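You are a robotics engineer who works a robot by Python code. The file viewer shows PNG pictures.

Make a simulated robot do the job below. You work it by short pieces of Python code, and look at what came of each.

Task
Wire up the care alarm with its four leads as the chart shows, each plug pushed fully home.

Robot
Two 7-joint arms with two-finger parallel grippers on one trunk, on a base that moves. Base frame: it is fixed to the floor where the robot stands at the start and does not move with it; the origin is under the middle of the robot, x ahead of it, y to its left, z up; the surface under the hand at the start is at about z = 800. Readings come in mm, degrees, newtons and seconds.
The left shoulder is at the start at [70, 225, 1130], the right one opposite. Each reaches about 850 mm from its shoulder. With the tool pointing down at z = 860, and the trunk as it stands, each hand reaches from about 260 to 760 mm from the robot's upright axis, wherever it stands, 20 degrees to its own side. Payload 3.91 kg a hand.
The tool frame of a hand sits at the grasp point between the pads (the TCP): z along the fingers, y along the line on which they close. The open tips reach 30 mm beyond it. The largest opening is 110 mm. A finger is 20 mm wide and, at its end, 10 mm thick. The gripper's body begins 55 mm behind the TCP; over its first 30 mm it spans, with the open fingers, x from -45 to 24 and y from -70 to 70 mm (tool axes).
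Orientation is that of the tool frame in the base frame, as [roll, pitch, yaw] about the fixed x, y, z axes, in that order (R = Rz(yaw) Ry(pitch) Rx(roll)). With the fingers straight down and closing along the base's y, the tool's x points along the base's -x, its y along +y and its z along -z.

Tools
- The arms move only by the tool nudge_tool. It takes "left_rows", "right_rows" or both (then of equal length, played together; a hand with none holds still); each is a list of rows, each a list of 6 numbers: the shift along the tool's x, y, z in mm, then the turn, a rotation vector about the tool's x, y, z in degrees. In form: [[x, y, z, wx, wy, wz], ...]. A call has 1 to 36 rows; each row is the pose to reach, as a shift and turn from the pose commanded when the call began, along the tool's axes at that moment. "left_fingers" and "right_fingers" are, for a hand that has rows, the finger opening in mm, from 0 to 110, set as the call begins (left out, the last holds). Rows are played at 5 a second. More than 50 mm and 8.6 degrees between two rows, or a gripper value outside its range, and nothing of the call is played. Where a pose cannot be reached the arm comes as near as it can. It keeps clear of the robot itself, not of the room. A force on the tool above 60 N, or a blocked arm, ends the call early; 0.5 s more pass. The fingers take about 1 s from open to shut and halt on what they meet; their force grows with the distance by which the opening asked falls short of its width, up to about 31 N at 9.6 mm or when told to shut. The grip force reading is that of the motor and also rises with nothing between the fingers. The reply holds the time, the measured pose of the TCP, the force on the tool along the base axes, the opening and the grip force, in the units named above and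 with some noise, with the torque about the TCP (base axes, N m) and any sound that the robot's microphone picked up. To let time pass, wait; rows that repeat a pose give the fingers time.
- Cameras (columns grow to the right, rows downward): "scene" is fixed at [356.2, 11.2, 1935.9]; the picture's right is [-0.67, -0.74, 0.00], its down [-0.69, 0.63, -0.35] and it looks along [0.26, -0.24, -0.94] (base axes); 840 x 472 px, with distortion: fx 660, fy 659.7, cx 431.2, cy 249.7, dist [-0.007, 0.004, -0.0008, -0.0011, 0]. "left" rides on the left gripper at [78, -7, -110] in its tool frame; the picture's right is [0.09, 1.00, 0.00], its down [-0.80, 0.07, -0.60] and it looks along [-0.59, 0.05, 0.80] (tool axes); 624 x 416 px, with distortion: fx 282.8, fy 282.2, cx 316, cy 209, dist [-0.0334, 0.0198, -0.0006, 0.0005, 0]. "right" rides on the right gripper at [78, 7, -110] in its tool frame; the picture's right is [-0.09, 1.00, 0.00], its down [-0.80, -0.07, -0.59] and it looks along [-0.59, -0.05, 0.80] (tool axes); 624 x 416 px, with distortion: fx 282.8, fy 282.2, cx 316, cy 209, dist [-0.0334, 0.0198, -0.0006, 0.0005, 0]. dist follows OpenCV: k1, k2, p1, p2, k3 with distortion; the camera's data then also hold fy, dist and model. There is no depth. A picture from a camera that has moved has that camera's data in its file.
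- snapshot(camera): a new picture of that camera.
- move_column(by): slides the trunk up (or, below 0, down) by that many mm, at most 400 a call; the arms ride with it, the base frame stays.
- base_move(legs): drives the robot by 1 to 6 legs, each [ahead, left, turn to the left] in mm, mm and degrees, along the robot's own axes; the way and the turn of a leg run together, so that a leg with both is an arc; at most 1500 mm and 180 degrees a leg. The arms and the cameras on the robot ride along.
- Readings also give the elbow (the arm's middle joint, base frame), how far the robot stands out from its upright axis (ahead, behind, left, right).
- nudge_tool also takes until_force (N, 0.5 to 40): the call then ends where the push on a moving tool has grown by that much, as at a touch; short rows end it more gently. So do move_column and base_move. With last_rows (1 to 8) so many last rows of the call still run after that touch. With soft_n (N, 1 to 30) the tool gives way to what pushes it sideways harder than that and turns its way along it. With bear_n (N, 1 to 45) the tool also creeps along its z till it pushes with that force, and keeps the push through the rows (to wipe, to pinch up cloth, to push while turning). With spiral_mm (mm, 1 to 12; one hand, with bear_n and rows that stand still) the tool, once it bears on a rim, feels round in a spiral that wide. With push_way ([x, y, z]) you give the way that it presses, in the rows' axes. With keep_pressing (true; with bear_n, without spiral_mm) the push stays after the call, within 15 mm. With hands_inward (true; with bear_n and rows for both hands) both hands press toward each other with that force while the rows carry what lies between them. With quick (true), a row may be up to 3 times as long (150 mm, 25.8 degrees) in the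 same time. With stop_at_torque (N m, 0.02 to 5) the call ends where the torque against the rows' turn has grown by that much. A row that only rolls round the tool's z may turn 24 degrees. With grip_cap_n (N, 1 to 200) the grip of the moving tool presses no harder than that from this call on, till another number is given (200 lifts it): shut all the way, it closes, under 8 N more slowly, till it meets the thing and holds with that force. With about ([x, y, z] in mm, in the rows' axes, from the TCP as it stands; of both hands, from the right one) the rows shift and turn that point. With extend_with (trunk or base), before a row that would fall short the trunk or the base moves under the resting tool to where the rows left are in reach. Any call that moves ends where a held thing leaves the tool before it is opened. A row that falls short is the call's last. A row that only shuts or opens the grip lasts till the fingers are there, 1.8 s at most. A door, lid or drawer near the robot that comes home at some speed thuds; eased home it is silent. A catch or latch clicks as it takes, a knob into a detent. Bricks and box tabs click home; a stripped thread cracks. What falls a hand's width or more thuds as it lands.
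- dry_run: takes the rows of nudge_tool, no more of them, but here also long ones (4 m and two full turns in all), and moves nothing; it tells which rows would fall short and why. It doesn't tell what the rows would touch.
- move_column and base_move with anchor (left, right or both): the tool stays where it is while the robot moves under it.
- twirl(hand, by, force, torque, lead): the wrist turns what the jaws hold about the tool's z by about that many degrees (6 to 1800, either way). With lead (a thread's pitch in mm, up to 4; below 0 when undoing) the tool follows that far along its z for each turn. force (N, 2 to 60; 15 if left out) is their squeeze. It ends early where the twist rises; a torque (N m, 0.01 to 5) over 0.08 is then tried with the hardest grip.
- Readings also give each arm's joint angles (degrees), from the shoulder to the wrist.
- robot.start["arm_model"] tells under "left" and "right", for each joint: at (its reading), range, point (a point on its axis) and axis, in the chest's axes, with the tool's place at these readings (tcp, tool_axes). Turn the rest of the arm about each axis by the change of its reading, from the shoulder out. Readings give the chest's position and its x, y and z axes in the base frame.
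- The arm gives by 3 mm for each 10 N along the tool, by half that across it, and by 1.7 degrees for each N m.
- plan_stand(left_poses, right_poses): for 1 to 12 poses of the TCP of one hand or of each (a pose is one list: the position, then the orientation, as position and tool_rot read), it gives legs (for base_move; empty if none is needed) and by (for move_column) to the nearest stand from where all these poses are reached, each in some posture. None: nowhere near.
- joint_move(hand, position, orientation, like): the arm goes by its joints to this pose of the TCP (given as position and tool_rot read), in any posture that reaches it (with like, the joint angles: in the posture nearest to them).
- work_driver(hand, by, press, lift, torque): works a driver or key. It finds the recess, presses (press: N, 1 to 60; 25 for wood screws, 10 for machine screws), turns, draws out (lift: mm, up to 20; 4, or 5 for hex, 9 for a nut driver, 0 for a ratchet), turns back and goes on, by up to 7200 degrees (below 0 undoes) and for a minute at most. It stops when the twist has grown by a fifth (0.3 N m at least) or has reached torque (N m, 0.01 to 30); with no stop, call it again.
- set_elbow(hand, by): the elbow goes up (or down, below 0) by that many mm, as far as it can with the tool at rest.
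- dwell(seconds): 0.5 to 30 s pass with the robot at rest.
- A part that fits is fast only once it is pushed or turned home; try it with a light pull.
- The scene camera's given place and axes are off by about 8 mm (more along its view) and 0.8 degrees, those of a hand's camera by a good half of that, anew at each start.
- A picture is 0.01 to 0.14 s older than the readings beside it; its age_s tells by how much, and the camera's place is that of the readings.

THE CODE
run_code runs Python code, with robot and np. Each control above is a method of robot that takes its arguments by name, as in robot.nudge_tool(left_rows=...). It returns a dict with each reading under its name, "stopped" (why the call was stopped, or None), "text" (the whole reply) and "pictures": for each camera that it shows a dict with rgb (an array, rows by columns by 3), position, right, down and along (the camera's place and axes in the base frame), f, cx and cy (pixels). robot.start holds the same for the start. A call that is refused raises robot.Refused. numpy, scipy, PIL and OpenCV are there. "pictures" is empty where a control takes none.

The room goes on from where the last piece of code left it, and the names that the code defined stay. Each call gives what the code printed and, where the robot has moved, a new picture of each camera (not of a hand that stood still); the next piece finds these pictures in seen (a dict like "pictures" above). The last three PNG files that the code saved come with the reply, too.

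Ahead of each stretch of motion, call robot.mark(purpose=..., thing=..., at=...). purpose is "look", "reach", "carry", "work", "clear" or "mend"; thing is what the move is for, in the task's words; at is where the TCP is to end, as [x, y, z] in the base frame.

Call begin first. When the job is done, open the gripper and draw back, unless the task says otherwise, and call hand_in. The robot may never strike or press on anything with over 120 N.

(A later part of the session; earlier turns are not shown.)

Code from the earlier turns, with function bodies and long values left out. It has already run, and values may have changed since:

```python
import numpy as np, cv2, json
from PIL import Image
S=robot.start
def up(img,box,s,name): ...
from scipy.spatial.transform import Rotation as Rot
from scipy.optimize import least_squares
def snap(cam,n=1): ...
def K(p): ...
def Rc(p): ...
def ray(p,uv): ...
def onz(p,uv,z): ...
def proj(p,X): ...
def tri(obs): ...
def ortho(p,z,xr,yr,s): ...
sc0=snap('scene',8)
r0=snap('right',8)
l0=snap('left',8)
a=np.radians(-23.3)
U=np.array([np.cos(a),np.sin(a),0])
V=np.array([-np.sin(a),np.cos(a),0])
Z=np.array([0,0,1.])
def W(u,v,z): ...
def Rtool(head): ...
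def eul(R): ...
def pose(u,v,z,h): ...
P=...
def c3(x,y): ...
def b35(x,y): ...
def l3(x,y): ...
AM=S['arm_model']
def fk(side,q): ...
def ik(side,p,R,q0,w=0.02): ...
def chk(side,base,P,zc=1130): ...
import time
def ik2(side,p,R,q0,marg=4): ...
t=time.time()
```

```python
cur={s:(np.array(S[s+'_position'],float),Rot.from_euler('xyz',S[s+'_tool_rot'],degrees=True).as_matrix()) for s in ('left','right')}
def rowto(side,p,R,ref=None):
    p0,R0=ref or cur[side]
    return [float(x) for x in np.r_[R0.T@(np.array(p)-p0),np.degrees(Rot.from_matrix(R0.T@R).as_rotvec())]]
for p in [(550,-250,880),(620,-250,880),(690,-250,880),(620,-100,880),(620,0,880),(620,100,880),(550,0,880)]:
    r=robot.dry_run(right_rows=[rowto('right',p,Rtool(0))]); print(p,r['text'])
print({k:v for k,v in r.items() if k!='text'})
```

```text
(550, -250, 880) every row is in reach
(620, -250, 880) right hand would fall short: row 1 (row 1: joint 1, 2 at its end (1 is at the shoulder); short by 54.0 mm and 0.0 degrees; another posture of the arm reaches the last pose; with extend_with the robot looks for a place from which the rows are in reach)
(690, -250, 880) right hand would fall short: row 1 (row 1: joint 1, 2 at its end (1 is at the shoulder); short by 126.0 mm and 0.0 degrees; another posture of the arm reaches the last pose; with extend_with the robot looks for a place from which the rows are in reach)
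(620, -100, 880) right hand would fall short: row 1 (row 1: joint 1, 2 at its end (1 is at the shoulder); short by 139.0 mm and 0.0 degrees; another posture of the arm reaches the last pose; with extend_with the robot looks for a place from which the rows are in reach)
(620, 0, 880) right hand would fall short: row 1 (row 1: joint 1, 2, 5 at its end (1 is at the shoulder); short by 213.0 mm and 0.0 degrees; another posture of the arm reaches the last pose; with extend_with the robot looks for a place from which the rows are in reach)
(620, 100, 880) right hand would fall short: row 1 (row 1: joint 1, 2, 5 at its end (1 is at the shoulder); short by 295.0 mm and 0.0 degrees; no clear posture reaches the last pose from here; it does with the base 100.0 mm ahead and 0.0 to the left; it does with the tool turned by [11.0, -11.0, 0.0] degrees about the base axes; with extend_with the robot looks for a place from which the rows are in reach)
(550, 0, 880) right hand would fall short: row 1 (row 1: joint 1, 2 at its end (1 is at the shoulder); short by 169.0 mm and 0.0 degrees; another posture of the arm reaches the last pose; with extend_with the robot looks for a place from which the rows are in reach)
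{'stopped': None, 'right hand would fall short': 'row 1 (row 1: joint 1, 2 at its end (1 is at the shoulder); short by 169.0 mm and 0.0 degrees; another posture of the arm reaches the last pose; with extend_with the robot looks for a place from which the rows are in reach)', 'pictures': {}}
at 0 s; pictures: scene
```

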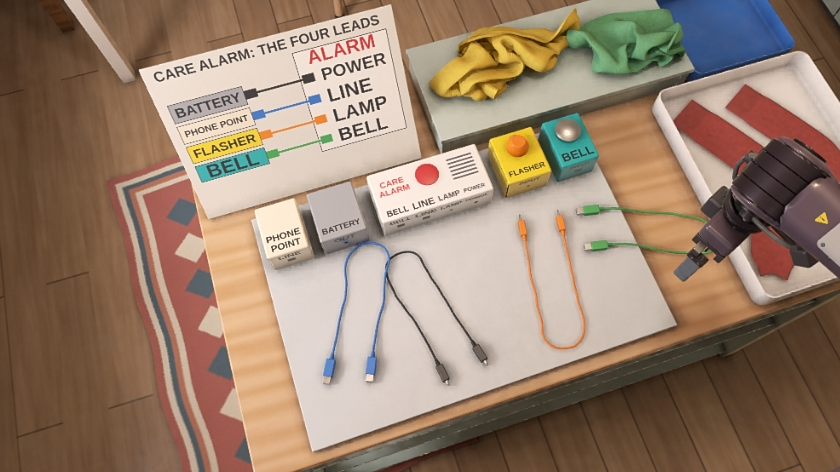

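```python
def _rot(ax,t):
    x,y,z=ax; Kx=np.array([[0,-z,y],[z,0,-x],[-y,x,0]]); return np.eye(3)+np.sin(t)*Kx+(1-np.cos(t))*Kx@Kx
MM={s:dict(ax=[np.array(a)/np.linalg.norm(a) for a in AM[s]['axis']],p=np.array(AM[s]['point']),at=np.array(AM[s]['at']),rg=np.array(AM[s]['range']),tcp=np.array(AM[s]['tcp']),T=np.array(AM[s]['tool_axes']).T) for s in AM}
def fkj(side,q):
    m=MM[side]; R=np.eye(3); t=np.zeros(3); ps=[];axs=[]
    for i in range(7):
        p=m['p'][i]; ps.append(R@p+t); axs.append(R@m['ax'][i])
        Ri=_rot(m['ax'][i],np.radians(q[i]-m['at'][i])); t=t+R@(p-Ri@p); R=R@Ri
    P=R@m['tcp']+t; ps=np.array(ps);axs=np.array(axs)
    J=np.vstack([np.cross(axs,P-ps).T,axs.T*300])
    return P,R@m['T'],J,ps
def ikf(side,p,R,q0,marg=4,it=80,free7=True):
    m=MM[side]; lo=m['rg'][:,0]+marg; hi=m['rg'][:,1]-marg
    if free7: lo[6]=-999;hi[6]=999
    q=np.clip(np.array(q0,float),lo,hi)
    for k in range(it):
        P,Rr,J,ps=fkj(side,q); e=np.r_[p-P,cv2.Rodrigues(R@Rr.T)[0].ravel()*300]
        if np.linalg.norm(e)<.3: break
        act=np.ones(7,bool)
        for _ in range(3):
            Ja=J*act; dq=np.degrees(Ja.T@np.linalg.solve(Ja@Ja.T+100*np.eye(6),e))
            bad=((q<=lo+1e-6)&(dq<0))|((q>=hi-1e-6)&(dq>0))
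            if not bad.any(): break
            act&=~bad
        dq*=min(1,15/np.abs(dq).max()); q=np.clip(q+dq,lo,hi)
    return q,np.linalg.norm(e),ps
for zc in (1130,1030,950,880):
    print('trunk',zc)
    for x in (450,550,620,690):
        print(x,[int(ikf('right',np.array([x,y,880-zc]),Rtool(0),MM['right']['at'])[1]) for y in (-450,-350,-250,-150,-100,-50,0,50)])
rng=np.random.default_rng(0)
for p in [(680,-250,880),(620,0,880)]:
    print(p)
    for k in range(40):
        rg=MM['right']['rg']; q,e,ps=ikf('right',np.array(p)-[0,0,1130],Rtool(0),rng.uniform(rg[:,0],rg[:,1]))
        if e<1: q[6]=(q[6]+180)%360-180; print(q.round(0),(ps[3]+[0,0,1130]).round(0))
```

```text
trunk 1130
450 [0, 0, 0, 11, 42, 76, 111, 146]
550 [0, 0, 13, 58, 85, 114, 146, 179]
620 [31, 36, 58, 98, 122, 149, 178, 210]
690 [84, 87, 107, 142, 164, 189, 216, 249]
trunk 1030
450 [0, 0, 0, 4, 31, 64, 102, 143]
550 [0, 0, 10, 47, 75, 107, 143, 166]
620 [29, 31, 50, 90, 117, 147, 180, 215]
690 [85, 83, 103, 140, 164, 192, 203, 237]
trunk 950
450 [0, 0, 0, 21, 43, 71, 102, 137]
550 [14, 17, 33, 63, 84, 109, 138, 172]
620 [51, 53, 68, 97, 117, 142, 172, 205]
690 [94, 94, 108, 137, 158, 184, 213, 244]
trunk 880
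450 [14, 14, 21, 42, 61, 85, 113, 146]
550 [45, 47, 59, 83, 102, 124, 150, 180]
620 [77, 79, 91, 116, 134, 156, 181, 210]
690 [116, 116, 128, 153, 171, 192, 218, 251]
(680, -250, 880)
[  57.    2.   -1.   49.    6. -107.   -7.] [ 330. -235.  986.]
[  71.    6.   12.   24.  -64. -101.   54.] [ 355. -260. 1053.]
code8:26: RuntimeWarning: divide by zero encountered in scalar divide
  dq*=min(1,15/np.abs(dq).max()); q=np.clip(q+dq,lo,hi)
[  57.    2.   -1.   49.    7. -107.   -8.] [ 330. -235.  986.]
[  58.    2.   -3.   49.   14. -107.  -14.] [ 331. -236.  988.]
(620, 0, 880)
[  97.  -19. -129.   22.  -80.   41.  132.] [ 346. -114. 1152.]
[  97.  -19. -129.   22.  -80.   41.  132.] [ 346. -114. 1152.]
[  51.  -17.  -14.   57.    2. -110.   20.] [ 300. -130.  966.]
[  97.  -19. -129.   22.  -80.   41.  132.] [ 346. -114. 1152.]
[  97.  -19. -129.   22.  -80.   41.  132.] [ 346. -114. 1152.]
[ 107.  -14. -143.   44.  -56.   51.  157.] [ 346. -138. 1202.]
[  51.  -18.  -12.   57.   -5. -110.   26.] [ 300. -128.  966.]
[  51.  -17.  -14.   57.    2. -110.   21.] [ 300. -130.  966.]
[  51.  -19.   -7.   56.  -19. -110.   37.] [ 300. -124.  970.]
[  52.  -17.  -19.   56.   15. -110.   10.] [ 303. -133.  968.]
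[  97.  -18. -129.   22.  -80.   41.  132.] [ 346. -114. 1152.]
[  55.  -16.  -26.   51.   38. -111.   -8.] [ 311. -133.  981.]
[  51.  -17.  -14.   57.    1. -110.   21.] [ 300. -130.  966.]
[  51.  -17.  -18.   56.   12. -110.   13.] [ 302. -132.  967.]
[ 102.  -15. -134.   33.  -71.   45.  142.] [ 349. -130. 1175.]
[  51.  -18.  -13.   57.   -3. -110.   24.] [ 300. -129.  966.]
[  51.  -18.  -13.   57.   -2. -110.   23.] [ 300. -129.  966.]
[  53.  -16.  -24.   54.   30. -111.   -1.] [ 308. -134.  975.]
[ 107.  -14. -143.   44.  -55.   51.  157.] [ 346. -138. 1202.]
[  97.  -19. -129.   22.  -80.   41.  132.] [ 346. -114. 1152.]
at 0 s; pictures: none, as the robot has not moved
```

```python
import warnings; warnings.filterwarnings('ignore')
TG=[('PH',770,262,880,0),('BAT',770,160,880,0),('ABELL',770,50,880,0),('POW',770,-94,880,0),('FL',770,-203,880,0),('BELL',770,-300,880,0),
    ('O1',712,-160,845,-10),('G1',705,-295,845,78),('G2',638,-280,845,78),('K1',516,68,845,190),('K2',527,-4,845,195),('B1',580,250,845,163),('B2',560,183,845,163),('K2up',560,-4,1000,195)]
def evalstand(ub,vb,hd,zc,verbose=False,side='right',marg=6):
    b=W(ub,vb,zc); Rb=Rot.from_euler('z',hd,degrees=True).as_matrix(); worst=0
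    for n,u,v,z,h in TG:
        q,e,ps=ikf(side,Rb.T@(W(u,v,z)-b),Rb.T@Rtool(h-23.3),[45,10,0,60,0,-95,0],marg=marg)
        worst=max(worst,e)
        if verbose: print(n,q.round(0),round(e,1),(Rb@ps[3]+b).round(0))
    return worst
for zc in (1230,1300):
  for hd in (-23.3,0,15,30):
    print(zc,hd,[(vb,int(evalstand(100,vb,hd,zc))) for vb in (50,100,150,200,250,300)])
```

```text
1230 -23.3 [(50, 196), (100, 158), (150, 103), (200, 104), (250, 104), (300, 104)]
1230 0 [(50, 106), (100, 104), (150, 105), (200, 105), (250, 106), (300, 107)]
1230 15 [(50, 105), (100, 106), (150, 105), (200, 103), (250, 101), (300, 104)]
1230 30 [(50, 111), (100, 111), (150, 109), (200, 104), (250, 102), (300, 109)]
1300 -23.3 [(50, 224), (100, 148), (150, 120), (200, 59), (250, 60), (300, 84)]
1300 0 [(50, 60), (100, 59), (150, 58), (200, 59), (250, 60), (300, 60)]
1300 15 [(50, 55), (100, 52), (150, 52), (200, 54), (250, 56), (300, 61)]
1300 30 [(50, 50), (100, 51), (150, 50), (200, 52), (250, 56), (300, 62)]
at 0 s; pictures: none, as the robot has not moved
```

```python
for a_ in [(100,100,15,1300),(100,150,0,1300),(100,150,0,1260)]:
    print(a_); evalstand(*a_,verbose=True,marg=3)
```

```text
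(100, 100, 15, 1300)
PH [ 39.   3.   3.  52.  15. -92.  19.] 0.0 [ 456. -111. 1080.]
BAT [ 27.   8.  11.  69.  13. -97.  12.] 0.0 [ 412. -150. 1045.]
ABELL [  19.   11.   24.   78.    9. -100.    3.] 0.0 [ 379. -179. 1029.]
POW [  14.   15.   42.   79.    4. -100.  -10.] 0.0 [ 361. -211. 1027.]
FL [ 14.  21.  55.  72.   1. -98. -20.] 0.0 [ 363. -248. 1039.]
BELL [ 15.  32.  64.  59.  -2. -94. -27.] 0.1 [ 368. -295. 1065.]
O1 [  6.  10.  52.  86.   7. -97. -12.] 0.0 [ 314. -200. 1011.]
G1 [  8.  22.  76.  69. -35. -94. -81.] 0.0 [ 329. -265. 1034.]
G2 [  6.   9.  82.  87. -34. -98. -88.] 0.0 [ 304. -205. 1010.]
K1 [ -15.  -19.   33.  118.  -56.  -99. -133.] 0.0 [ 174.  -77. 1019.]
K2 [ -19.  -20.   39.  122.  -30.  -96. -170.] 0.1 [ 156.  -79. 1024.]
B1 [  10.   -8.   11.   87.  -58. -101.  -76.] 0.0 [ 314.  -93. 1011.]
B2 [   0.  -12.   19.  100.  -60. -103.  -85.] 0.3 [ 260.  -89. 1006.]
K2up [ -14.  -17.   35.  138.  -13. -112. -184.] 42.8 [ 165. -127. 1014.]
(100, 150, 0, 1300)
PH [ 49.  -6.  -4.  36.  12. -85.  19.] 0.0 [ 456.  -93. 1120.]
BAT [ 36.   1.   1.  57.  10. -93.  12.] 0.0 [ 412. -134. 1071.]
ABELL [ 29.   7.  11.  67.   6. -96.   4.] 0.0 [ 379. -168. 1050.]
POW [ 26.  14.  27.  67.   0. -97.  -7.] 0.0 [ 359. -209. 1049.]
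FL [ 27.  22.  37.  59.  -3. -94. -16.] 0.0 [ 357. -252. 1066.]
BELL [ 32.  34.  41.  42.  -6. -88. -22.] 0.0 [ 359. -304. 1104.]
O1 [ 15.  12.  37.  75.   3. -95.  -8.] 0.0 [ 311. -201. 1025.]
G1 [ 18.  28.  53.  55. -40. -89. -73.] 0.0 [ 311. -283. 1062.]
G2 [ 12.  15.  64.  76. -41. -96. -78.] 0.2 [ 285. -221. 1023.]
K1 [  -7.  -19.   29.  110.  -71. -104. -128.] 0.0 [ 202.  -36. 1014.]
K2 [  -4.  -20.   42.  112.  -66. -103. -151.] 0.3 [ 211.  -37. 1013.]
B1 [  15.   -9.   -1.   80.  -60. -100.  -77.] 0.0 [ 312.  -80. 1019.]
B2 [   5.  -11.    9.   93.  -63. -103.  -85.] 0.0 [ 262.  -71. 1008.]
K2up [ -10.  -10.   23.  131.  -12. -112. -186.] 48.5 [ 170. -117. 1004.]
(100, 150, 0, 1260)
PH [ 48.  -5.  -5.  44.  12. -92.  19.] 0.3 [ 453.  -96. 1075.]
BAT [ 37.   2.   0.  62.  10. -99.  12.] 0.0 [ 413. -137. 1032.]
ABELL [  30.    8.   11.   72.    6. -102.    4.] 0.0 [ 382. -171. 1013.]
POW [  26.   15.   27.   72.    1. -103.   -8.] 0.0 [ 363. -211. 1011.]
FL [  28.   23.   37.   65.   -3. -100.  -16.] 0.0 [ 360. -253. 1028.]
BELL [ 32.  33.  42.  50.  -6. -94. -22.] 0.0 [ 359. -302. 1062.]
O1 [  16.   13.   36.   81.    4. -101.   -9.] 0.3 [ 312. -205.  986.]
G1 [ 21.  26.  57.  62. -41. -97. -75.] 0.0 [ 322. -274. 1021.]
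G2 [  15.   13.   66.   82.  -40. -104.  -82.] 0.2 [ 302. -214.  985.]
K1 [ -10.  -19.   23.  119.  -50. -108. -145.] 0.0 [185. -34. 976.]
K2 [  -8.  -20.   35.  120.  -44. -106. -168.] 0.3 [194. -34. 975.]
B1 [  14.  -15.    5.   86.  -60. -108.  -82.] 0.1 [309. -49. 985.]
B2 [   5.  -18.   13.   99.  -62. -111.  -92.] 0.0 [264. -37. 977.]
K2up [ -14.   -9.   20.  136.   -7. -112. -188.] 76.9 [ 153. -127.  967.]
at 0 s; pictures: none, as the robot has not moved
```

```python
def tool_from_cam(p):
    # nominal mount -> tool pose from the picture's camera data
    Rt=Rc(p)@RM0.T
    return np.array(p['position'])-Rt@TM0,Rt
p0,R0=cur['right']
RM0=R0.T@Rc(r0); TM0=R0.T@(r0['position']-p0)
print(RM0.T.round(4),TM0)
pl,Rl=cur['left']; print((Rl.T@Rc(l0)).T.round(4),Rl.T@(l0['position']-pl))
def crop(p,c,h=20,s=12,marks=()):
    x0=int(round(c[0]))-h;y0=int(round(c[1]))-h
    img=cv2.copyMakeBorder(p['rgb'],100,100,100,100,cv2.BORDER_CONSTANT)
    im=cv2.resize(img[y0+100:y0+100+2*h,x0+100:x0+100+2*h],None,fx=s,fy=s,interpolation=cv2.INTER_CUBIC)
    for k in range(2*h):
        if (x0+k)%5==0:
            X=int((k+.5)*s); cv2.line(im,(X,0),(X,6),(255,0,0),1)
            if (x0+k)%10==0: cv2.putText(im,str(x0+k),(X-12,18),0,.4,(255,0,0),1)
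        if (y0+k)%5==0:
            Y=int((k+.5)*s); cv2.line(im,(0,Y),(6,Y),(255,0,0),1)
            if (y0+k)%10==0: cv2.putText(im,str(y0+k),(8,Y+4),0,.4,(255,0,0),1)
    for m in marks:
        cv2.drawMarker(im,(int((m[0]-x0+.5)*s),int((m[1]-y0+.5)*s)),(0,255,255),cv2.MARKER_CROSS,10,1)
    return im
def save(ims,name,cols=4):
    while len(ims)%cols and len(ims)>cols: ims=ims+[np.zeros_like(ims[0])]
    Image.fromarray(np.vstack([np.hstack(ims[i:i+cols]) for i in range(0,len(ims),cols)])).save(name)
tips=np.array([[10,-55,30],[-10,-55,30],[10,55,30],[-10,55,30]])
uv=proj(r0,p0+tips@R0.T); print(uv)
save([crop(r0,uv[:2].mean(0),30,12,uv),crop(r0,uv[2:].mean(0),30,12,uv)],'a.png')
```

```text
[[-8.760e-02  9.962e-01 -4.000e-04]
 [-8.002e-01 -7.060e-02 -5.956e-01]
 [-5.933e-01 -5.180e-02  8.033e-01]] [  76.48630055    7.1        -110.5336864 ]
[[ 0.0906  0.9959 -0.0018]
 [-0.8013  0.0718 -0.594 ]
 [-0.5914  0.0552  0.8045]] [  77.27935945   -6.53455507 -109.16528841]
[[214.54204906 161.84104647]
 [224.55305309 192.01002438]
 [416.47425646 145.47648319]
 [412.2615239  177.90127429]]
at 0 s; pictures: a.png
```

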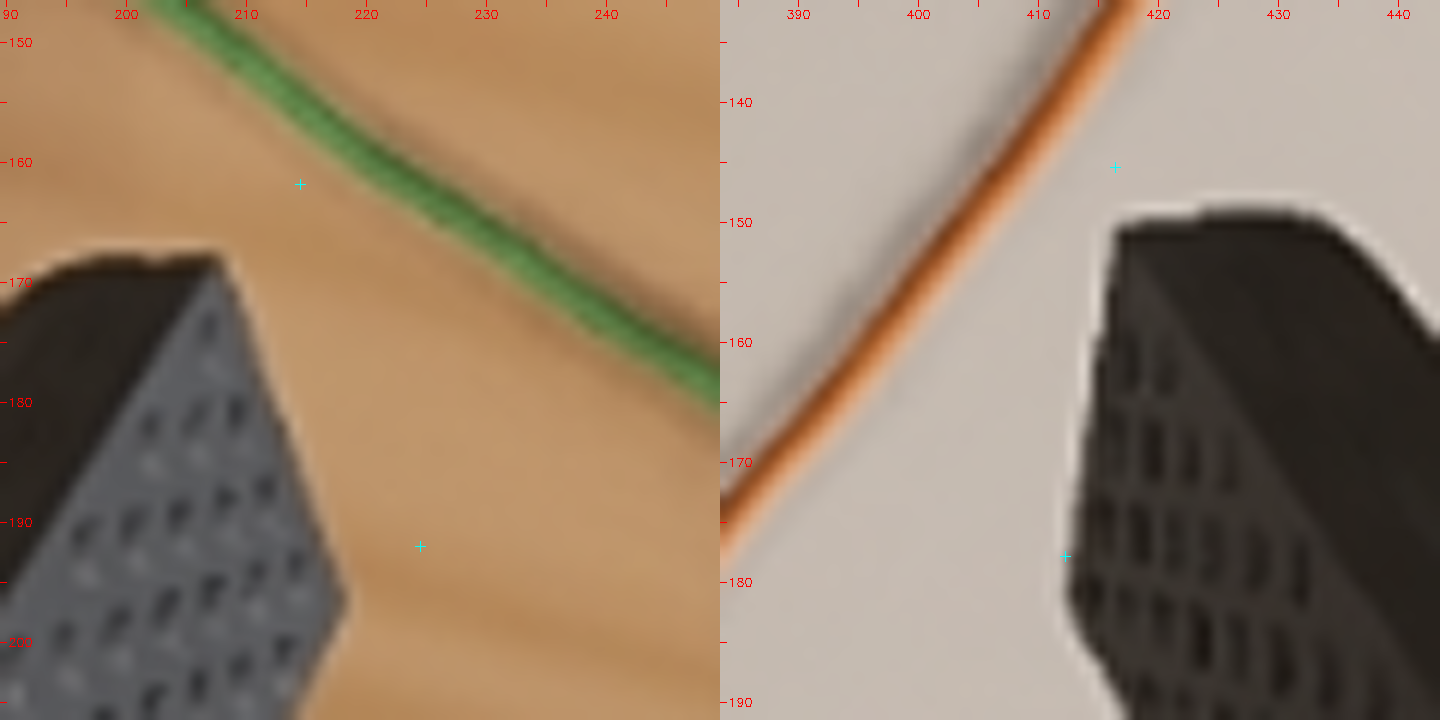

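```python
LOG=[]
def upd(r):
    for s in ('left','right'):
        if s+'_position' in r: cur[s]=(np.array(r[s+'_position'],float),Rot.from_euler('xyz',r[s+'_tool_rot'],degrees=True).as_matrix())
    LOG.append(r); return r
def uvz(p): return np.array([p@U,p@V,p[2]])
def rep(r):
    p,R=cur['right']; f=np.array(r['right_contact_force'])
    print('t',r['clock'],'stop',r['stopped'],'uvz',uvz(p).round(1),'rot',r['right_tool_rot'],'F(uvz)',uvz(f).round(1),'M',r['right_moment'],'w',r['right_width'],'g',r['right_grasp_force'],'q',r['right_joint angles'])
    ex={k:v for k,v in r.items() if k not in S and k not in('pictures',)}
    if ex: print('   ',ex)
b=W(100,105,0); th=np.radians(15)
Vm=np.array([[np.sin(th),-(1-np.cos(th))],[1-np.cos(th),np.sin(th)]])/th
leg=np.linalg.solve(Vm,b[:2]-[2.3,0.3]); print(b,leg)
robot.mark(purpose='reach',thing='orange lead',at=[float(x) for x in W(697,-231,845)])
r=upd(robot.move_column(by=170)); rep(r)
r=upd(robot.base_move(legs=[[float(leg[0]),float(leg[1]),15]])); print(r['text'])
```

```text
[133.3769159   56.88231978   0.        ] [137.7340118   39.10084759]
t 2.6 stop None uvz [ 537.9 -344.7 1228.8] rot [179.9, -0.2, 180.0] F(uvz) [-0.7  0.1  0.2] M [-0.02, 0.01, -0.02] w 110.2 g 0.0 q [6.9, 129.7, -9.8, 96.2, -83.9, 39.0, 92.4]
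clock: 4.8
left_position: [473.2, 481.6, 1206.8]
left_tool_rot: [-180.0, -0.2, -165.2]
left_contact_force: [0.1, -0.3, -0.7]
left_moment: [0.02, -0.04, 0.0]
left_width: 109.9
left_grasp_force: 0.1
left_joint angles: [-18.3, 136.4, 25.5, 108.8, -72.9, 40.5, 133.3]
left_elbow: [171.8, 507.9, 1506.3]
right_position: [609.2, -364.2, 1229.7]
right_tool_rot: [-180.0, -0.2, -165.2]
right_contact_force: [-0.1, 0.8, 0.3]
right_moment: [0.02, -0.02, -0.01]
right_width: 110.2
right_grasp_force: 0.0
right_joint angles: [6.9, 129.7, -9.9, 96.2, -84.0, 39.1, 92.3]
right_elbow: [308.7, -369.8, 1491.3]
trunk travel left (down, up): [-795.0, 145.0]
robot x, y, heading: [127.2, 55.4, 14.7]
stands out: [494.0, 265.0, 506.0, 598.0]
chest position: [133.1, 56.0, 1299.3]
chest axes: [[0.967, 0.2549, -0.0038], [-0.2549, 0.967, 0.0003], [0.0037, 0.0007, 1.0]]
at 5 s; pictures: scene, right, left
```

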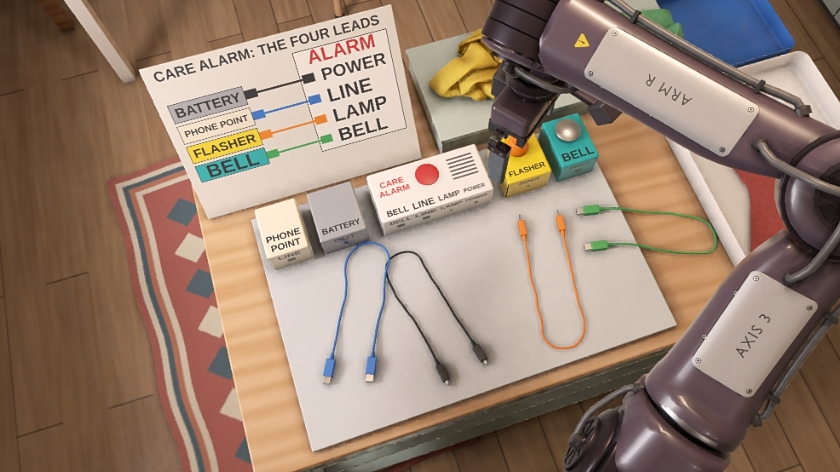

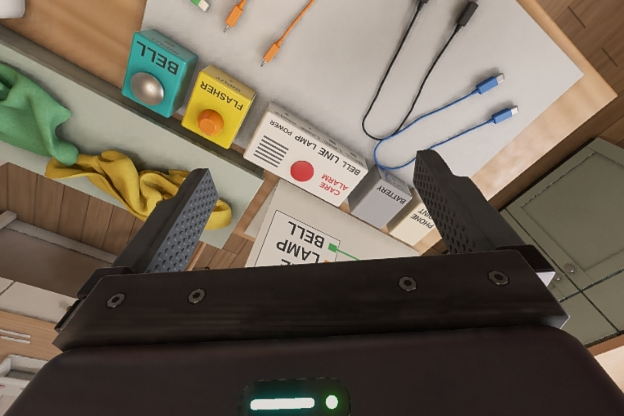

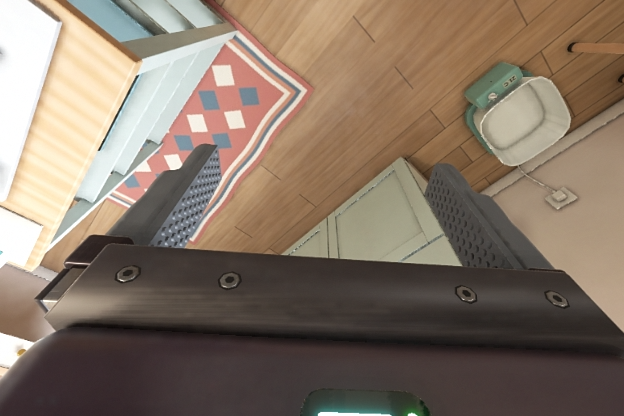

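```python
r1=snap('right',6); sc1=snap('scene',4)
p0,R0=cur['right']; print((R0.T@Rc(r1)).T.round(4),R0.T@(r1['position']-p0))
a1=robot.snapshot(camera='right')['pictures']['right']['rgb'].astype(float); print('noise between snaps',np.std(a1-r1['rgb']))
def chest():
    r=LOG[-1]; return np.array(r['chest position']),np.array(r['chest axes']).T
def Rb(h,tilt=0):  # heading in board frame, tilt: fingers lean toward -x tool (forward)
    return Rtool(h-23.3)@Rot.from_euler('y',-tilt,degrees=True).as_matrix()
c,Cx=chest()
q0=np.array(LOG[-1]['right_joint angles'])
print('fk check',c+Cx@fkj('right',q0)[0],p0)
for (u,v,z,t) in [(670,-215,980,15),(670,-215,1010,25),(660,-215,960,10)]:
    q,e,ps=ikf('right',Cx.T@(W(u,v,z)-c),Cx.T@Rb(-5,t),[10,15,50,80,0,-98,-15]); print(u,v,z,t,q.round(0),e,Rb(-5,t)[:,2]@U)
q,e,ps=ikf('right',Cx.T@(W(670,-215,985)-c),Cx.T@Rb(-5,18),[10,15,50,80,0,-98,-15])
for s in np.linspace(0,1,11):
    P_,R_,_,ps=fkj('right',q0+(q-q0)*s); print(uvz(c+Cx@P_).round(0),uvz(Cx@R_[:,2]).round(2),uvz(c+Cx@ps[3]).round(0))
qlook=q
```

```text
[[-8.880e-02  9.961e-01 -1.000e-04]
 [-8.008e-01 -7.140e-02 -5.947e-01]
 [-5.924e-01 -5.270e-02  8.039e-01]] [  77.46726632    5.36939389 -109.13025364]
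noise between snaps 2.7832938227404975
fk check [ 605.81803174 -364.39669614 1230.40064158] [ 609.2 -364.2 1229.7]
670 -215 980 15 [   9.    3.   69.  113.   -0. -106.  -26.] 0.014228795051875165 0.25783416049629954
670 -215 1010 25 [  14.   -1.   74.  120.   -1. -101.  -32.] 0.0007129239744977704 0.4210100716628344
660 -215 960 10 [   6.    4.   68.  111.   -0. -108.  -25.] 0.0016105104883213925 0.17298739392508944
[ 701.  -95. 1230.] [-0.  0. -1.] [ 432. -217. 1490.]
[ 751.  -33. 1207.] [ 0.2   0.16 -0.97] [ 458. -240. 1436.]
[ 794.   33. 1217.] [ 0.42  0.36 -0.83] [ 478. -254. 1377.]
[ 830.   77. 1259.] [ 0.61  0.51 -0.6 ] [ 490. -256. 1314.]
[ 860.   79. 1314.] [ 0.79  0.53 -0.32] [ 493. -248. 1250.]
[ 881.   33. 1355.] [ 0.92  0.38 -0.11] [ 488. -229. 1189.]
[ 890.  -49. 1356.] [ 0.99  0.12 -0.05] [ 475. -200. 1132.]
[ 878. -140. 1305.] [ 0.97 -0.15 -0.18] [ 454. -163. 1084.]
[ 838. -210. 1209.] [ 0.84 -0.3  -0.46] [ 426. -118. 1045.]
[ 766. -237. 1092.] [ 0.6  -0.26 -0.76] [ 391.  -69. 1019.]
[ 670. -215.  985.] [ 0.31 -0.03 -0.95] [ 352.  -17. 1005.]
at 5 s; pictures: none, as the robot has not moved
```

```python
pt=W(660,-215,1000); Rt=Rb(-5,20)
q,e,ps=ikf('right',Cx.T@(pt-c),Cx.T@Rt,[10,15,50,80,0,-98,-15]); print(q.round(0),e)
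try:
    r=upd(robot.joint_move(hand='right',position=[float(x) for x in pt],orientation=[float(x) for x in eul(Rt)],like=[float(x) for x in q])); rep(r); print(r['text'])
except robot.Refused as ex: print('refused',ex)
```

```text
[  11.   -0.   72.  119.   -1. -105.  -30.] 0.18629723164456966
refused it found no way there; nothing moved
at 5 s; pictures: scene
```

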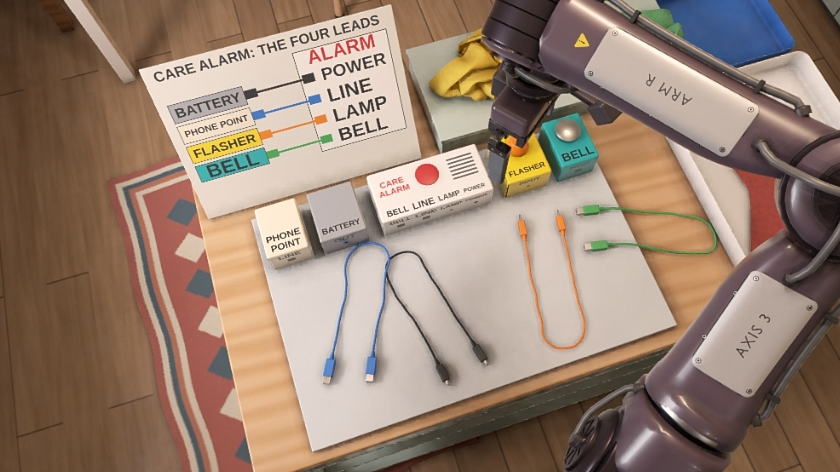

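```python
def dev(q0,q1):
    Ps=np.array([c+Cx@fkj('right',q0+(q1-q0)*s)[0] for s in np.linspace(0,1,21)])
    A,B=Ps[0],Ps[-1]; t=np.clip((Ps-A)@(B-A)/((B-A)@(B-A)),0,1)
    return np.linalg.norm(Ps-(A+t[:,None]*(B-A)),axis=1).max(),Ps[:,2].min()-min(A[2],B[2])
res=[]
for (u,v,z,t) in [(660,-215,1000,20),(660,-215,1000,10),(660,-215,1020,35),(690,-215,980,10),(690,-215,960,0),(660,-150,1000,20),(690,-215,1050,40)]:
    for q5 in (-80,-50,-20,20,50,80):
        q,e,ps=ikf('right',Cx.T@(W(u,v,z)-c),Cx.T@Rb(-5,t),[10,15+abs(q5)*.3,50,100,q5,-98,-15-q5])
        if e<1: print((u,v,z,t),q.round(0),np.round(dev(q0,q)),uvz(c+Cx@ps[3]).round(0))
```

```text
(660, -215, 1000, 20) [  35.    1.   95.  115.  -61. -111.    1.] [240.   0.] [ 441.   52. 1053.]
(660, -215, 1000, 20) [  31.    0.   92.  116.  -54. -109.   -3.] [240.   0.] [ 427.   47. 1043.]
(660, -215, 1000, 20) [  19.   -1.   80.  119.  -23. -106.  -18.] [248.   0.] [ 376.   19. 1016.]
(660, -215, 1000, 20) [   3.    4.   64.  119.   23. -106.  -42.] [268.   0.] [ 333.  -46. 1002.]
(660, -215, 1000, 20) [  -8.   14.   52.  116.   58. -110.  -60.] [278.   0.] [ 323. -118. 1013.]
(660, -215, 1000, 20) [  -9.   15.   51.  115.   61. -111.  -61.] [279.   0.] [ 323. -125. 1016.]
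(660, -215, 1020, 35) [  48.    0.  109.  122.  -75. -101.   -4.] [272.   0.] [ 476.   88. 1094.]
(660, -215, 1020, 35) [ 41.  -4. 104. 124. -59. -98. -12.] [270.   0.] [ 444.   89. 1070.]
(660, -215, 1020, 35) [ 30.  -9.  92. 126. -25. -94. -30.] [281.   0.] [ 392.   81. 1040.]
(660, -215, 1020, 35) [ 16.  -7.  74. 126.  22. -94. -57.] [298.   0.] [ 350.   39. 1013.]
(660, -215, 1020, 35) [  6.   1.  62. 124.  59. -98. -77.] [307.   0.] [ 336.  -23. 1002.]
(660, -215, 1020, 35) [  -2.    8.   55.  121.   80. -102.  -87.] [307.   0.] [ 330.  -77. 1005.]
(690, -215, 980, 10) [  18.    7.   75.  105.  -29. -111.   -6.] [238.   0.] [ 402.  -18. 1020.]
(690, -215, 980, 10) [  18.    7.   75.  105.  -30. -111.   -6.] [237.   0.] [ 402.  -17. 1020.]
(690, -215, 980, 10) [  15.    8.   73.  106.  -22. -110.  -10.] [241.   0.] [ 393.  -26. 1017.]
(690, -215, 980, 10) [   3.   14.   58.  106.   22. -110.  -36.] [264.   0.] [ 363.  -85. 1013.]
(690, -215, 980, 10) [   1.   15.   55.  105.   30. -111.  -40.] [267.   0.] [ 361.  -97. 1014.]
(690, -215, 980, 10) [   1.   15.   56.  105.   29. -111.  -40.] [267.   0.] [ 361.  -96. 1014.]
(660, -150, 1000, 20) [  34.   -8.   89.  121.  -66. -111.   12.] [214.   0.] [ 412.   90. 1052.]
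(660, -150, 1000, 20) [  26.   -9.   82.  122.  -51. -108.    6.] [219.   0.] [ 381.   72. 1032.]
(660, -150, 1000, 20) [  12.   -8.   69.  124.  -20. -104.   -9.] [239.   0.] [ 334.   29. 1008.]
(660, -150, 1000, 20) [  -3.    2.   51.  124.   26. -105.  -31.] [263.   0.] [ 302.  -55. 1000.]
(660, -150, 1000, 20) [ -13.   15.   40.  121.   61. -110.  -47.] [272.   0.] [ 309. -135. 1018.]
(660, -150, 1000, 20) [ -15.   18.   38.  121.   66. -111.  -50.] [273.   0.] [ 312. -149. 1023.]
(690, -215, 1050, 40) [  50.    3.  106.  120.  -77. -100.    0.] [271.   0.] [ 488.   82. 1103.]
(690, -215, 1050, 40) [ 43.  -1. 100. 122. -61. -96.  -8.] [272.   0.] [ 459.   83. 1078.]
(690, -215, 1050, 40) [ 33.  -6.  89. 125. -26. -93. -28.] [286.   0.] [ 412.   77. 1046.]
(690, -215, 1050, 40) [ 20.  -4.  73. 125.  21. -93. -56.] [307.   0.] [ 376.   39. 1020.]
(690, -215, 1050, 40) [ 12.   3.  62. 122.  57. -96. -77.] [319.   0.] [ 367.  -17. 1009.]
(690, -215, 1050, 40) [   4.   11.   55.  120.   80. -101.  -88.] [321.   0.] [ 363.  -69. 1010.]
at 5 s; pictures: none, as the robot has not moved
```

```python
def plen(q0,q1):
    Ps=np.array([c+Cx@fkj('right',q0+(q1-q0)*s)[0] for s in np.linspace(0,1,21)]); return np.linalg.norm(np.diff(Ps,axis=0),axis=1).sum()
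res=[]
for u in (700,760):
 for v in (-100,-160):
  for z in (1000,1080,1160):
   for t in (20,35,50):
    for h in (10,38):
     for q5 in (-80,-40):
        q,e,ps=ikf('right',Cx.T@(W(u,v,z)-c),Cx.T@Rb(h,t),[30,25,50,100,q5,-80,0],marg=5)
        if e<1:
            d=dev(q0,q)
            res.append((plen(q0,q)+np.linalg.norm(W(u,v,z)-W(690,-225,930)),d[0],(u,v,z,t,h),q.round(0),uvz(c+Cx@ps[3]).round(0)))
res.sort(key=lambda x:x[0])
for x in [x for x in res if x[1]<195][:14]: print(round(x[0]),round(x[1]),*x[2:])
```

```text
763 181 (760, -160, 1000, 50, 10) [ 18.   3.  85. 106. -76. -65.  19.] [ 3.870e+02 -1.000e+00  1.016e+03]
802 194 (760, -100, 1000, 35, 10) [ 27.  -2.  77. 108. -70. -89.  17.] [ 409.   47. 1034.]
808 192 (700, -100, 1000, 50, 10) [ 21. -14.  89. 122. -78. -66.  17.] [ 341.   74. 1022.]
at 5 s; pictures: none, as the robot has not moved
```

```python
cands=[(690,-190,970,10,-5,-30),(680,-150,990,20,-5,-70),(700,-120,990,20,0,-75),(700,-100,1000,30,5,-80),(760,-160,1000,50,10,-80)]
for u,v,z,t,h,q5 in cands:
    pt=W(u,v,z); Rt=Rb(h,t)
    q,e,ps=ikf('right',Cx.T@(pt-c),Cx.T@Rt,[30,25,50,100,q5,-80,0],marg=5); print((u,v,z,t,h),q.round(0),round(e,1),np.round(dev(q0,q)))
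    try:
        r=upd(robot.joint_move(hand='right',position=[float(x) for x in pt],orientation=[float(x) for x in eul(Rt)],like=[float(x) for x in q])); rep(r); print(r['text']); break
    except robot.Refused as ex: print('refused',ex)
```

```text
(690, -190, 970, 10, -5) [  17.    4.   73.  107.  -30. -110.   -3.] 0.1 [230.   0.]
refused it found no way there; nothing moved
(680, -150, 990, 20, -5) [  29.   -5.   84.  116.  -63. -108.   15.] 0.1 [207.   0.]
refused it found no way there; nothing moved
(700, -120, 990, 20, 0) [  31.   -6.   81.  113.  -67. -109.   18.] 0.1 [201.   0.]
refused it found no way there; nothing moved
(700, -100, 1000, 30, 5) [ 30. -11.  83. 120. -67. -98.  12.] 0.2 [204.   0.]
refused it found no way there; nothing moved
(760, -160, 1000, 50, 10) [ 18.   3.  85. 106. -76. -65.  19.] 0.0 [181.   0.]
t 9.6 stop None uvz [ 761.1 -159.4  998.2] rot [179.7, 49.9, 166.5] F(uvz) [-0.1  0.4 -0.3] M [0.0, -0.01, -0.03] w 110.2 g 0.1 q [16.3, 3.6, 84.1, 106.1, -75.7, -63.2, 21.2]
clock: 9.6
left_position: [472.7, 481.4, 1207.1]
left_tool_rot: [-180.0, -0.1, -165.2]
left_contact_force: [0.0, -0.2, -0.1]
left_moment: [-0.02, -0.01, -0.01]
left_width: 109.9
left_grasp_force: 0.2
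left_joint angles: [-18.4, 136.5, 25.5, 108.6, -72.9, 40.6, 133.2]
left_elbow: [173.9, 507.0, 1506.2]
right_position: [636.0, -447.5, 998.2]
right_tool_rot: [179.7, 49.9, 166.5]
right_contact_force: [0.1, 0.4, -0.3]
right_moment: [0.0, -0.01, -0.03]
right_width: 110.2
right_grasp_force: 0.1
right_joint angles: [16.3, 3.6, 84.1, 106.1, -75.7, -63.2, 21.2]
right_elbow: [345.6, -156.9, 1012.1]
trunk travel left (down, up): [-795.0, 145.0]
robot x, y, heading: [127.1, 55.3, 14.7]
stands out: [494.0, 265.0, 506.0, 687.0]
chest position: [132.5, 55.8, 1298.8]
chest axes: [[0.967, 0.2547, -0.0029], [-0.2547, 0.967, 0.0003], [0.0029, 0.0005, 1.0]]
at 10 s; pictures: scene, right
```

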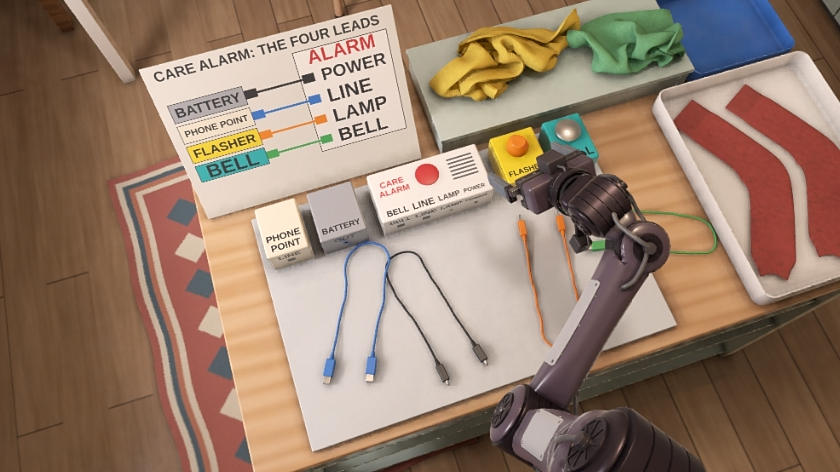

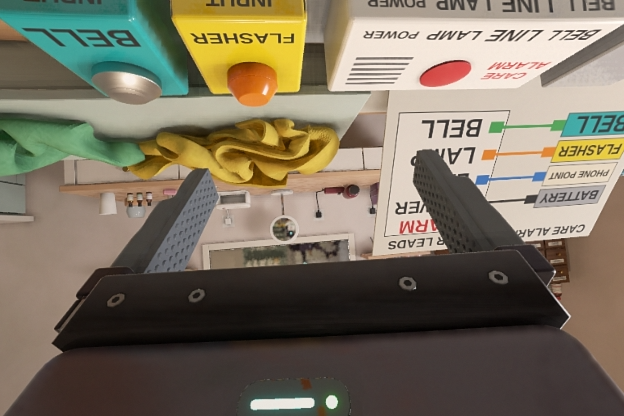

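```python
from scipy.spatial.transform import Slerp
from scipy.interpolate import PchipInterpolator
PICS={'r0':r0,'r1':r1}; READ={'r0':S,'r1':LOG[1]}
def keep(name,n=6):
    PICS[name]=snap('right',n); READ[name]=LOG[-1]
    p0,R0=cur['right']; print(name,'mount',(R0.T@(PICS[name]['position']-p0)).round(2),np.degrees(Rot.from_matrix((R0.T@Rc(PICS[name]))@RM0.T).as_rotvec()).round(2))
    return PICS[name]
keep('r2')
cmd=(pt,Rt)
def path(wps,step=35,ang=7.0,ease=True):
    # wps: list of (p,R) after the commanded pose; smooth path, eased ends
    pts=[cmd]+list(wps)
    d=[max(np.linalg.norm(b[0]-a[0])/step,np.degrees(Rot.from_matrix(a[1].T@b[1]).magnitude())/ang,1e-3) for a,b in zip(pts,pts[1:])]
    s=np.r_[0,np.cumsum(d)]
    Pi=PchipInterpolator(s,np.array([uvz(x[0]) for x in pts])) if len(pts)>2 else (lambda t: uvz(pts[0][0])+(uvz(pts[1][0])-uvz(pts[0][0]))*t/s[-1])
    sl=Slerp(s,Rot.from_matrix([x[1] for x in pts]))
    n=max(1,int(np.ceil(s[-1])))
    while True:
        w=np.ones(n)
        if ease and n>=3: w[0]=.6; w[-1]=.5
        ts=np.minimum(np.cumsum(w)/w.sum()*s[-1],s[-1])
        out=[(W(*Pi(t)),sl(t).as_matrix()) for t in ts]
        al=[cmd]+out
        if all(np.linalg.norm(b[0]-a[0])<min(49,step*1.35) and np.degrees(Rot.from_matrix(a[1].T@b[1]).magnitude())<8.5 for a,b in zip(al,al[1:])): return out
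        n+=1
def go(wps,fingers=None,step=35,ang=7.0,hold=0,dry=False,**kw):
    global cmd
    out=path(wps,step,ang); out+= [out[-1]]*hold
    rows=[rowto('right',p,R,cmd) for p,R in out]
    assert len(rows)<=36,len(rows)
    t=robot.dry_run(right_rows=rows)['text']
    if dry or 'every row' not in t:
        print(len(rows),'rows; DRY:',t); return None
    if fingers is not None: kw['right_fingers']=fingers
    r=upd(robot.nudge_tool(right_rows=rows,**kw)); rep(r)
    cmd=out[-1] if not r['stopped'] else cur['right']
    print('   meas-cmd',uvz(cur['right'][0]-out[-1][0]).round(1),np.degrees(Rot.from_matrix(out[-1][1].T@cur['right'][1]).as_rotvec()).round(2))
    return r
r=go([(W(685,-222,925),Rb(-8,5))],fingers=46)
if r: keep('r3'); Image.fromarray(cv2.resize(PICS['r3']['rgb'],None,fx=2.5,fy=2.5,interpolation=cv2.INTER_CUBIC)).save('a.png')
```

```text
r2 mount [  77.85    6.94 -109.18] [ 0.13 -0.02 -0.04]
t 13.8 stop None uvz [ 684.3 -220.3  924. ] rot [179.9, 4.9, 148.9] F(uvz) [ 0.7 -0.4 -0.1] M [0.0, 0.0, 0.0] w 46.3 g 0.0 q [-48.6, 61.1, 50.3, 89.1, -82.6, -20.5, 110.8]
    {"right joints allow a turn about the tool's z of": [60.0, -280.0]}
   meas-cmd [-0.7  1.7 -1. ] [-0.12  0.1  -0.2 ]
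r3 mount [  76.72    7.38 -110.14] [0.22 0.01 0.1 ]
at 14 s; pictures: scene, right, a.png
```

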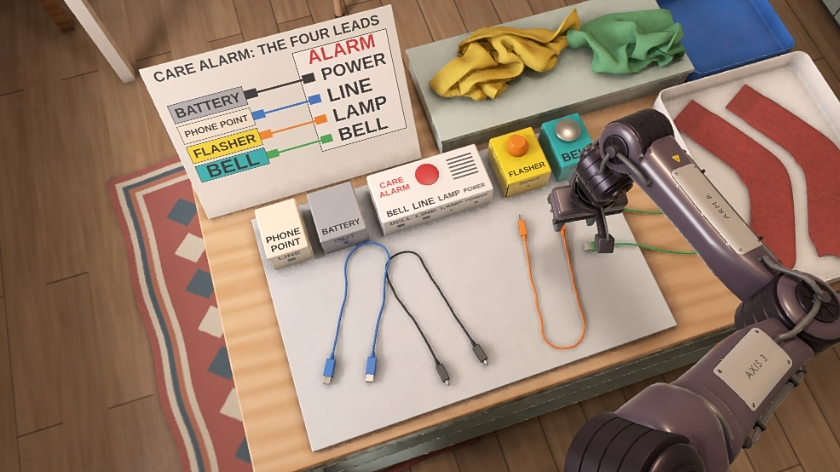

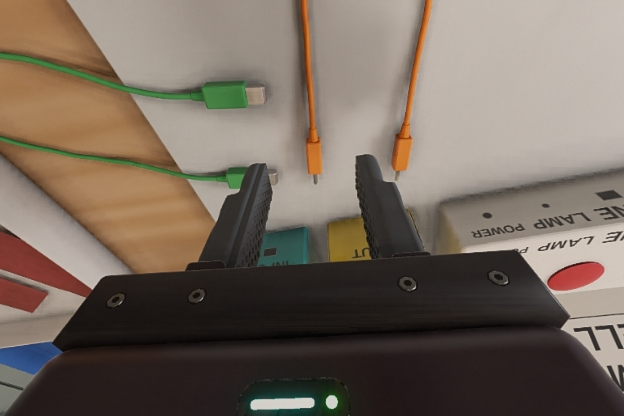

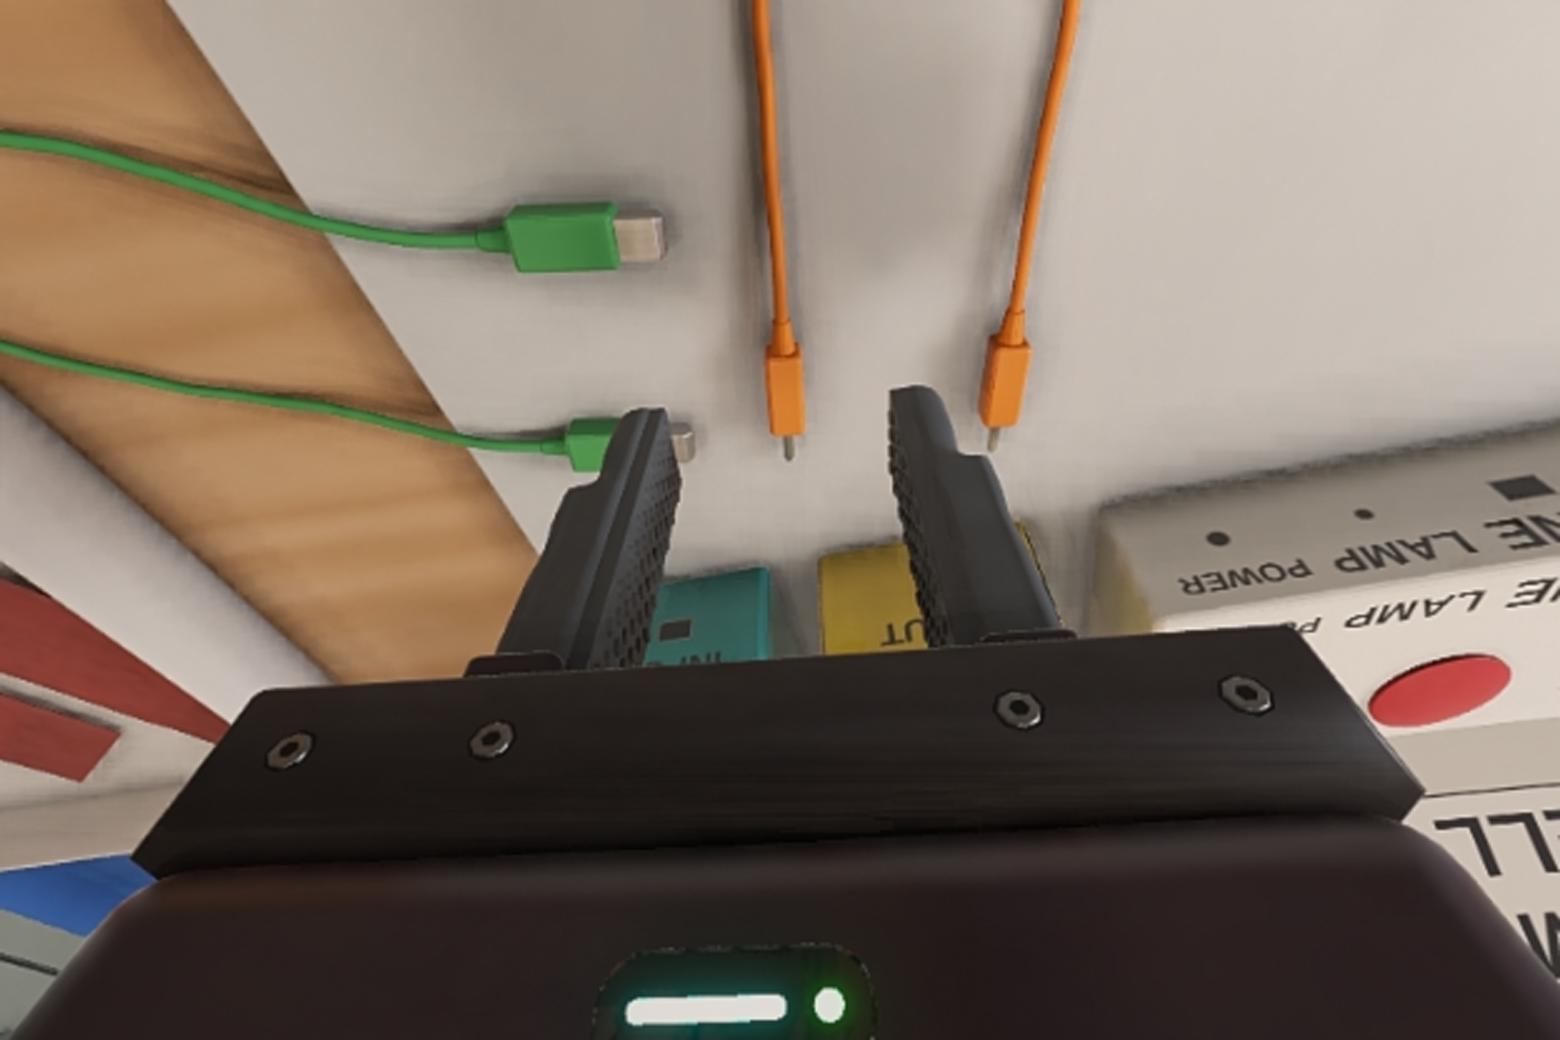

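```python
print(LOG[-1]['right_elbow'])
PICS['sc']=sc0
def zoom(name,box,s,out,marks=()):
    x0,y0,x1,y1=box; im=cv2.resize(PICS[name]['rgb'][y0:y1,x0:x1],None,fx=s,fy=s,interpolation=cv2.INTER_CUBIC)
    for m in marks: cv2.drawMarker(im,(int((m[0]-x0+.5)*s),int((m[1]-y0+.5)*s)),(0,255,255),cv2.MARKER_CROSS,9,1)
    if out: Image.fromarray(im).save(out)
    return im
zoom('r1',(110,0,370,200),6,'a.png'); zoom('r1',(340,0,600,200),6,'b.png'); zoom('r3',(180,60,440,270),6,'c.png')
```

```text
[233.3, -431.5, 1203.9]
at 14 s; pictures: a.png, b.png, c.png
```

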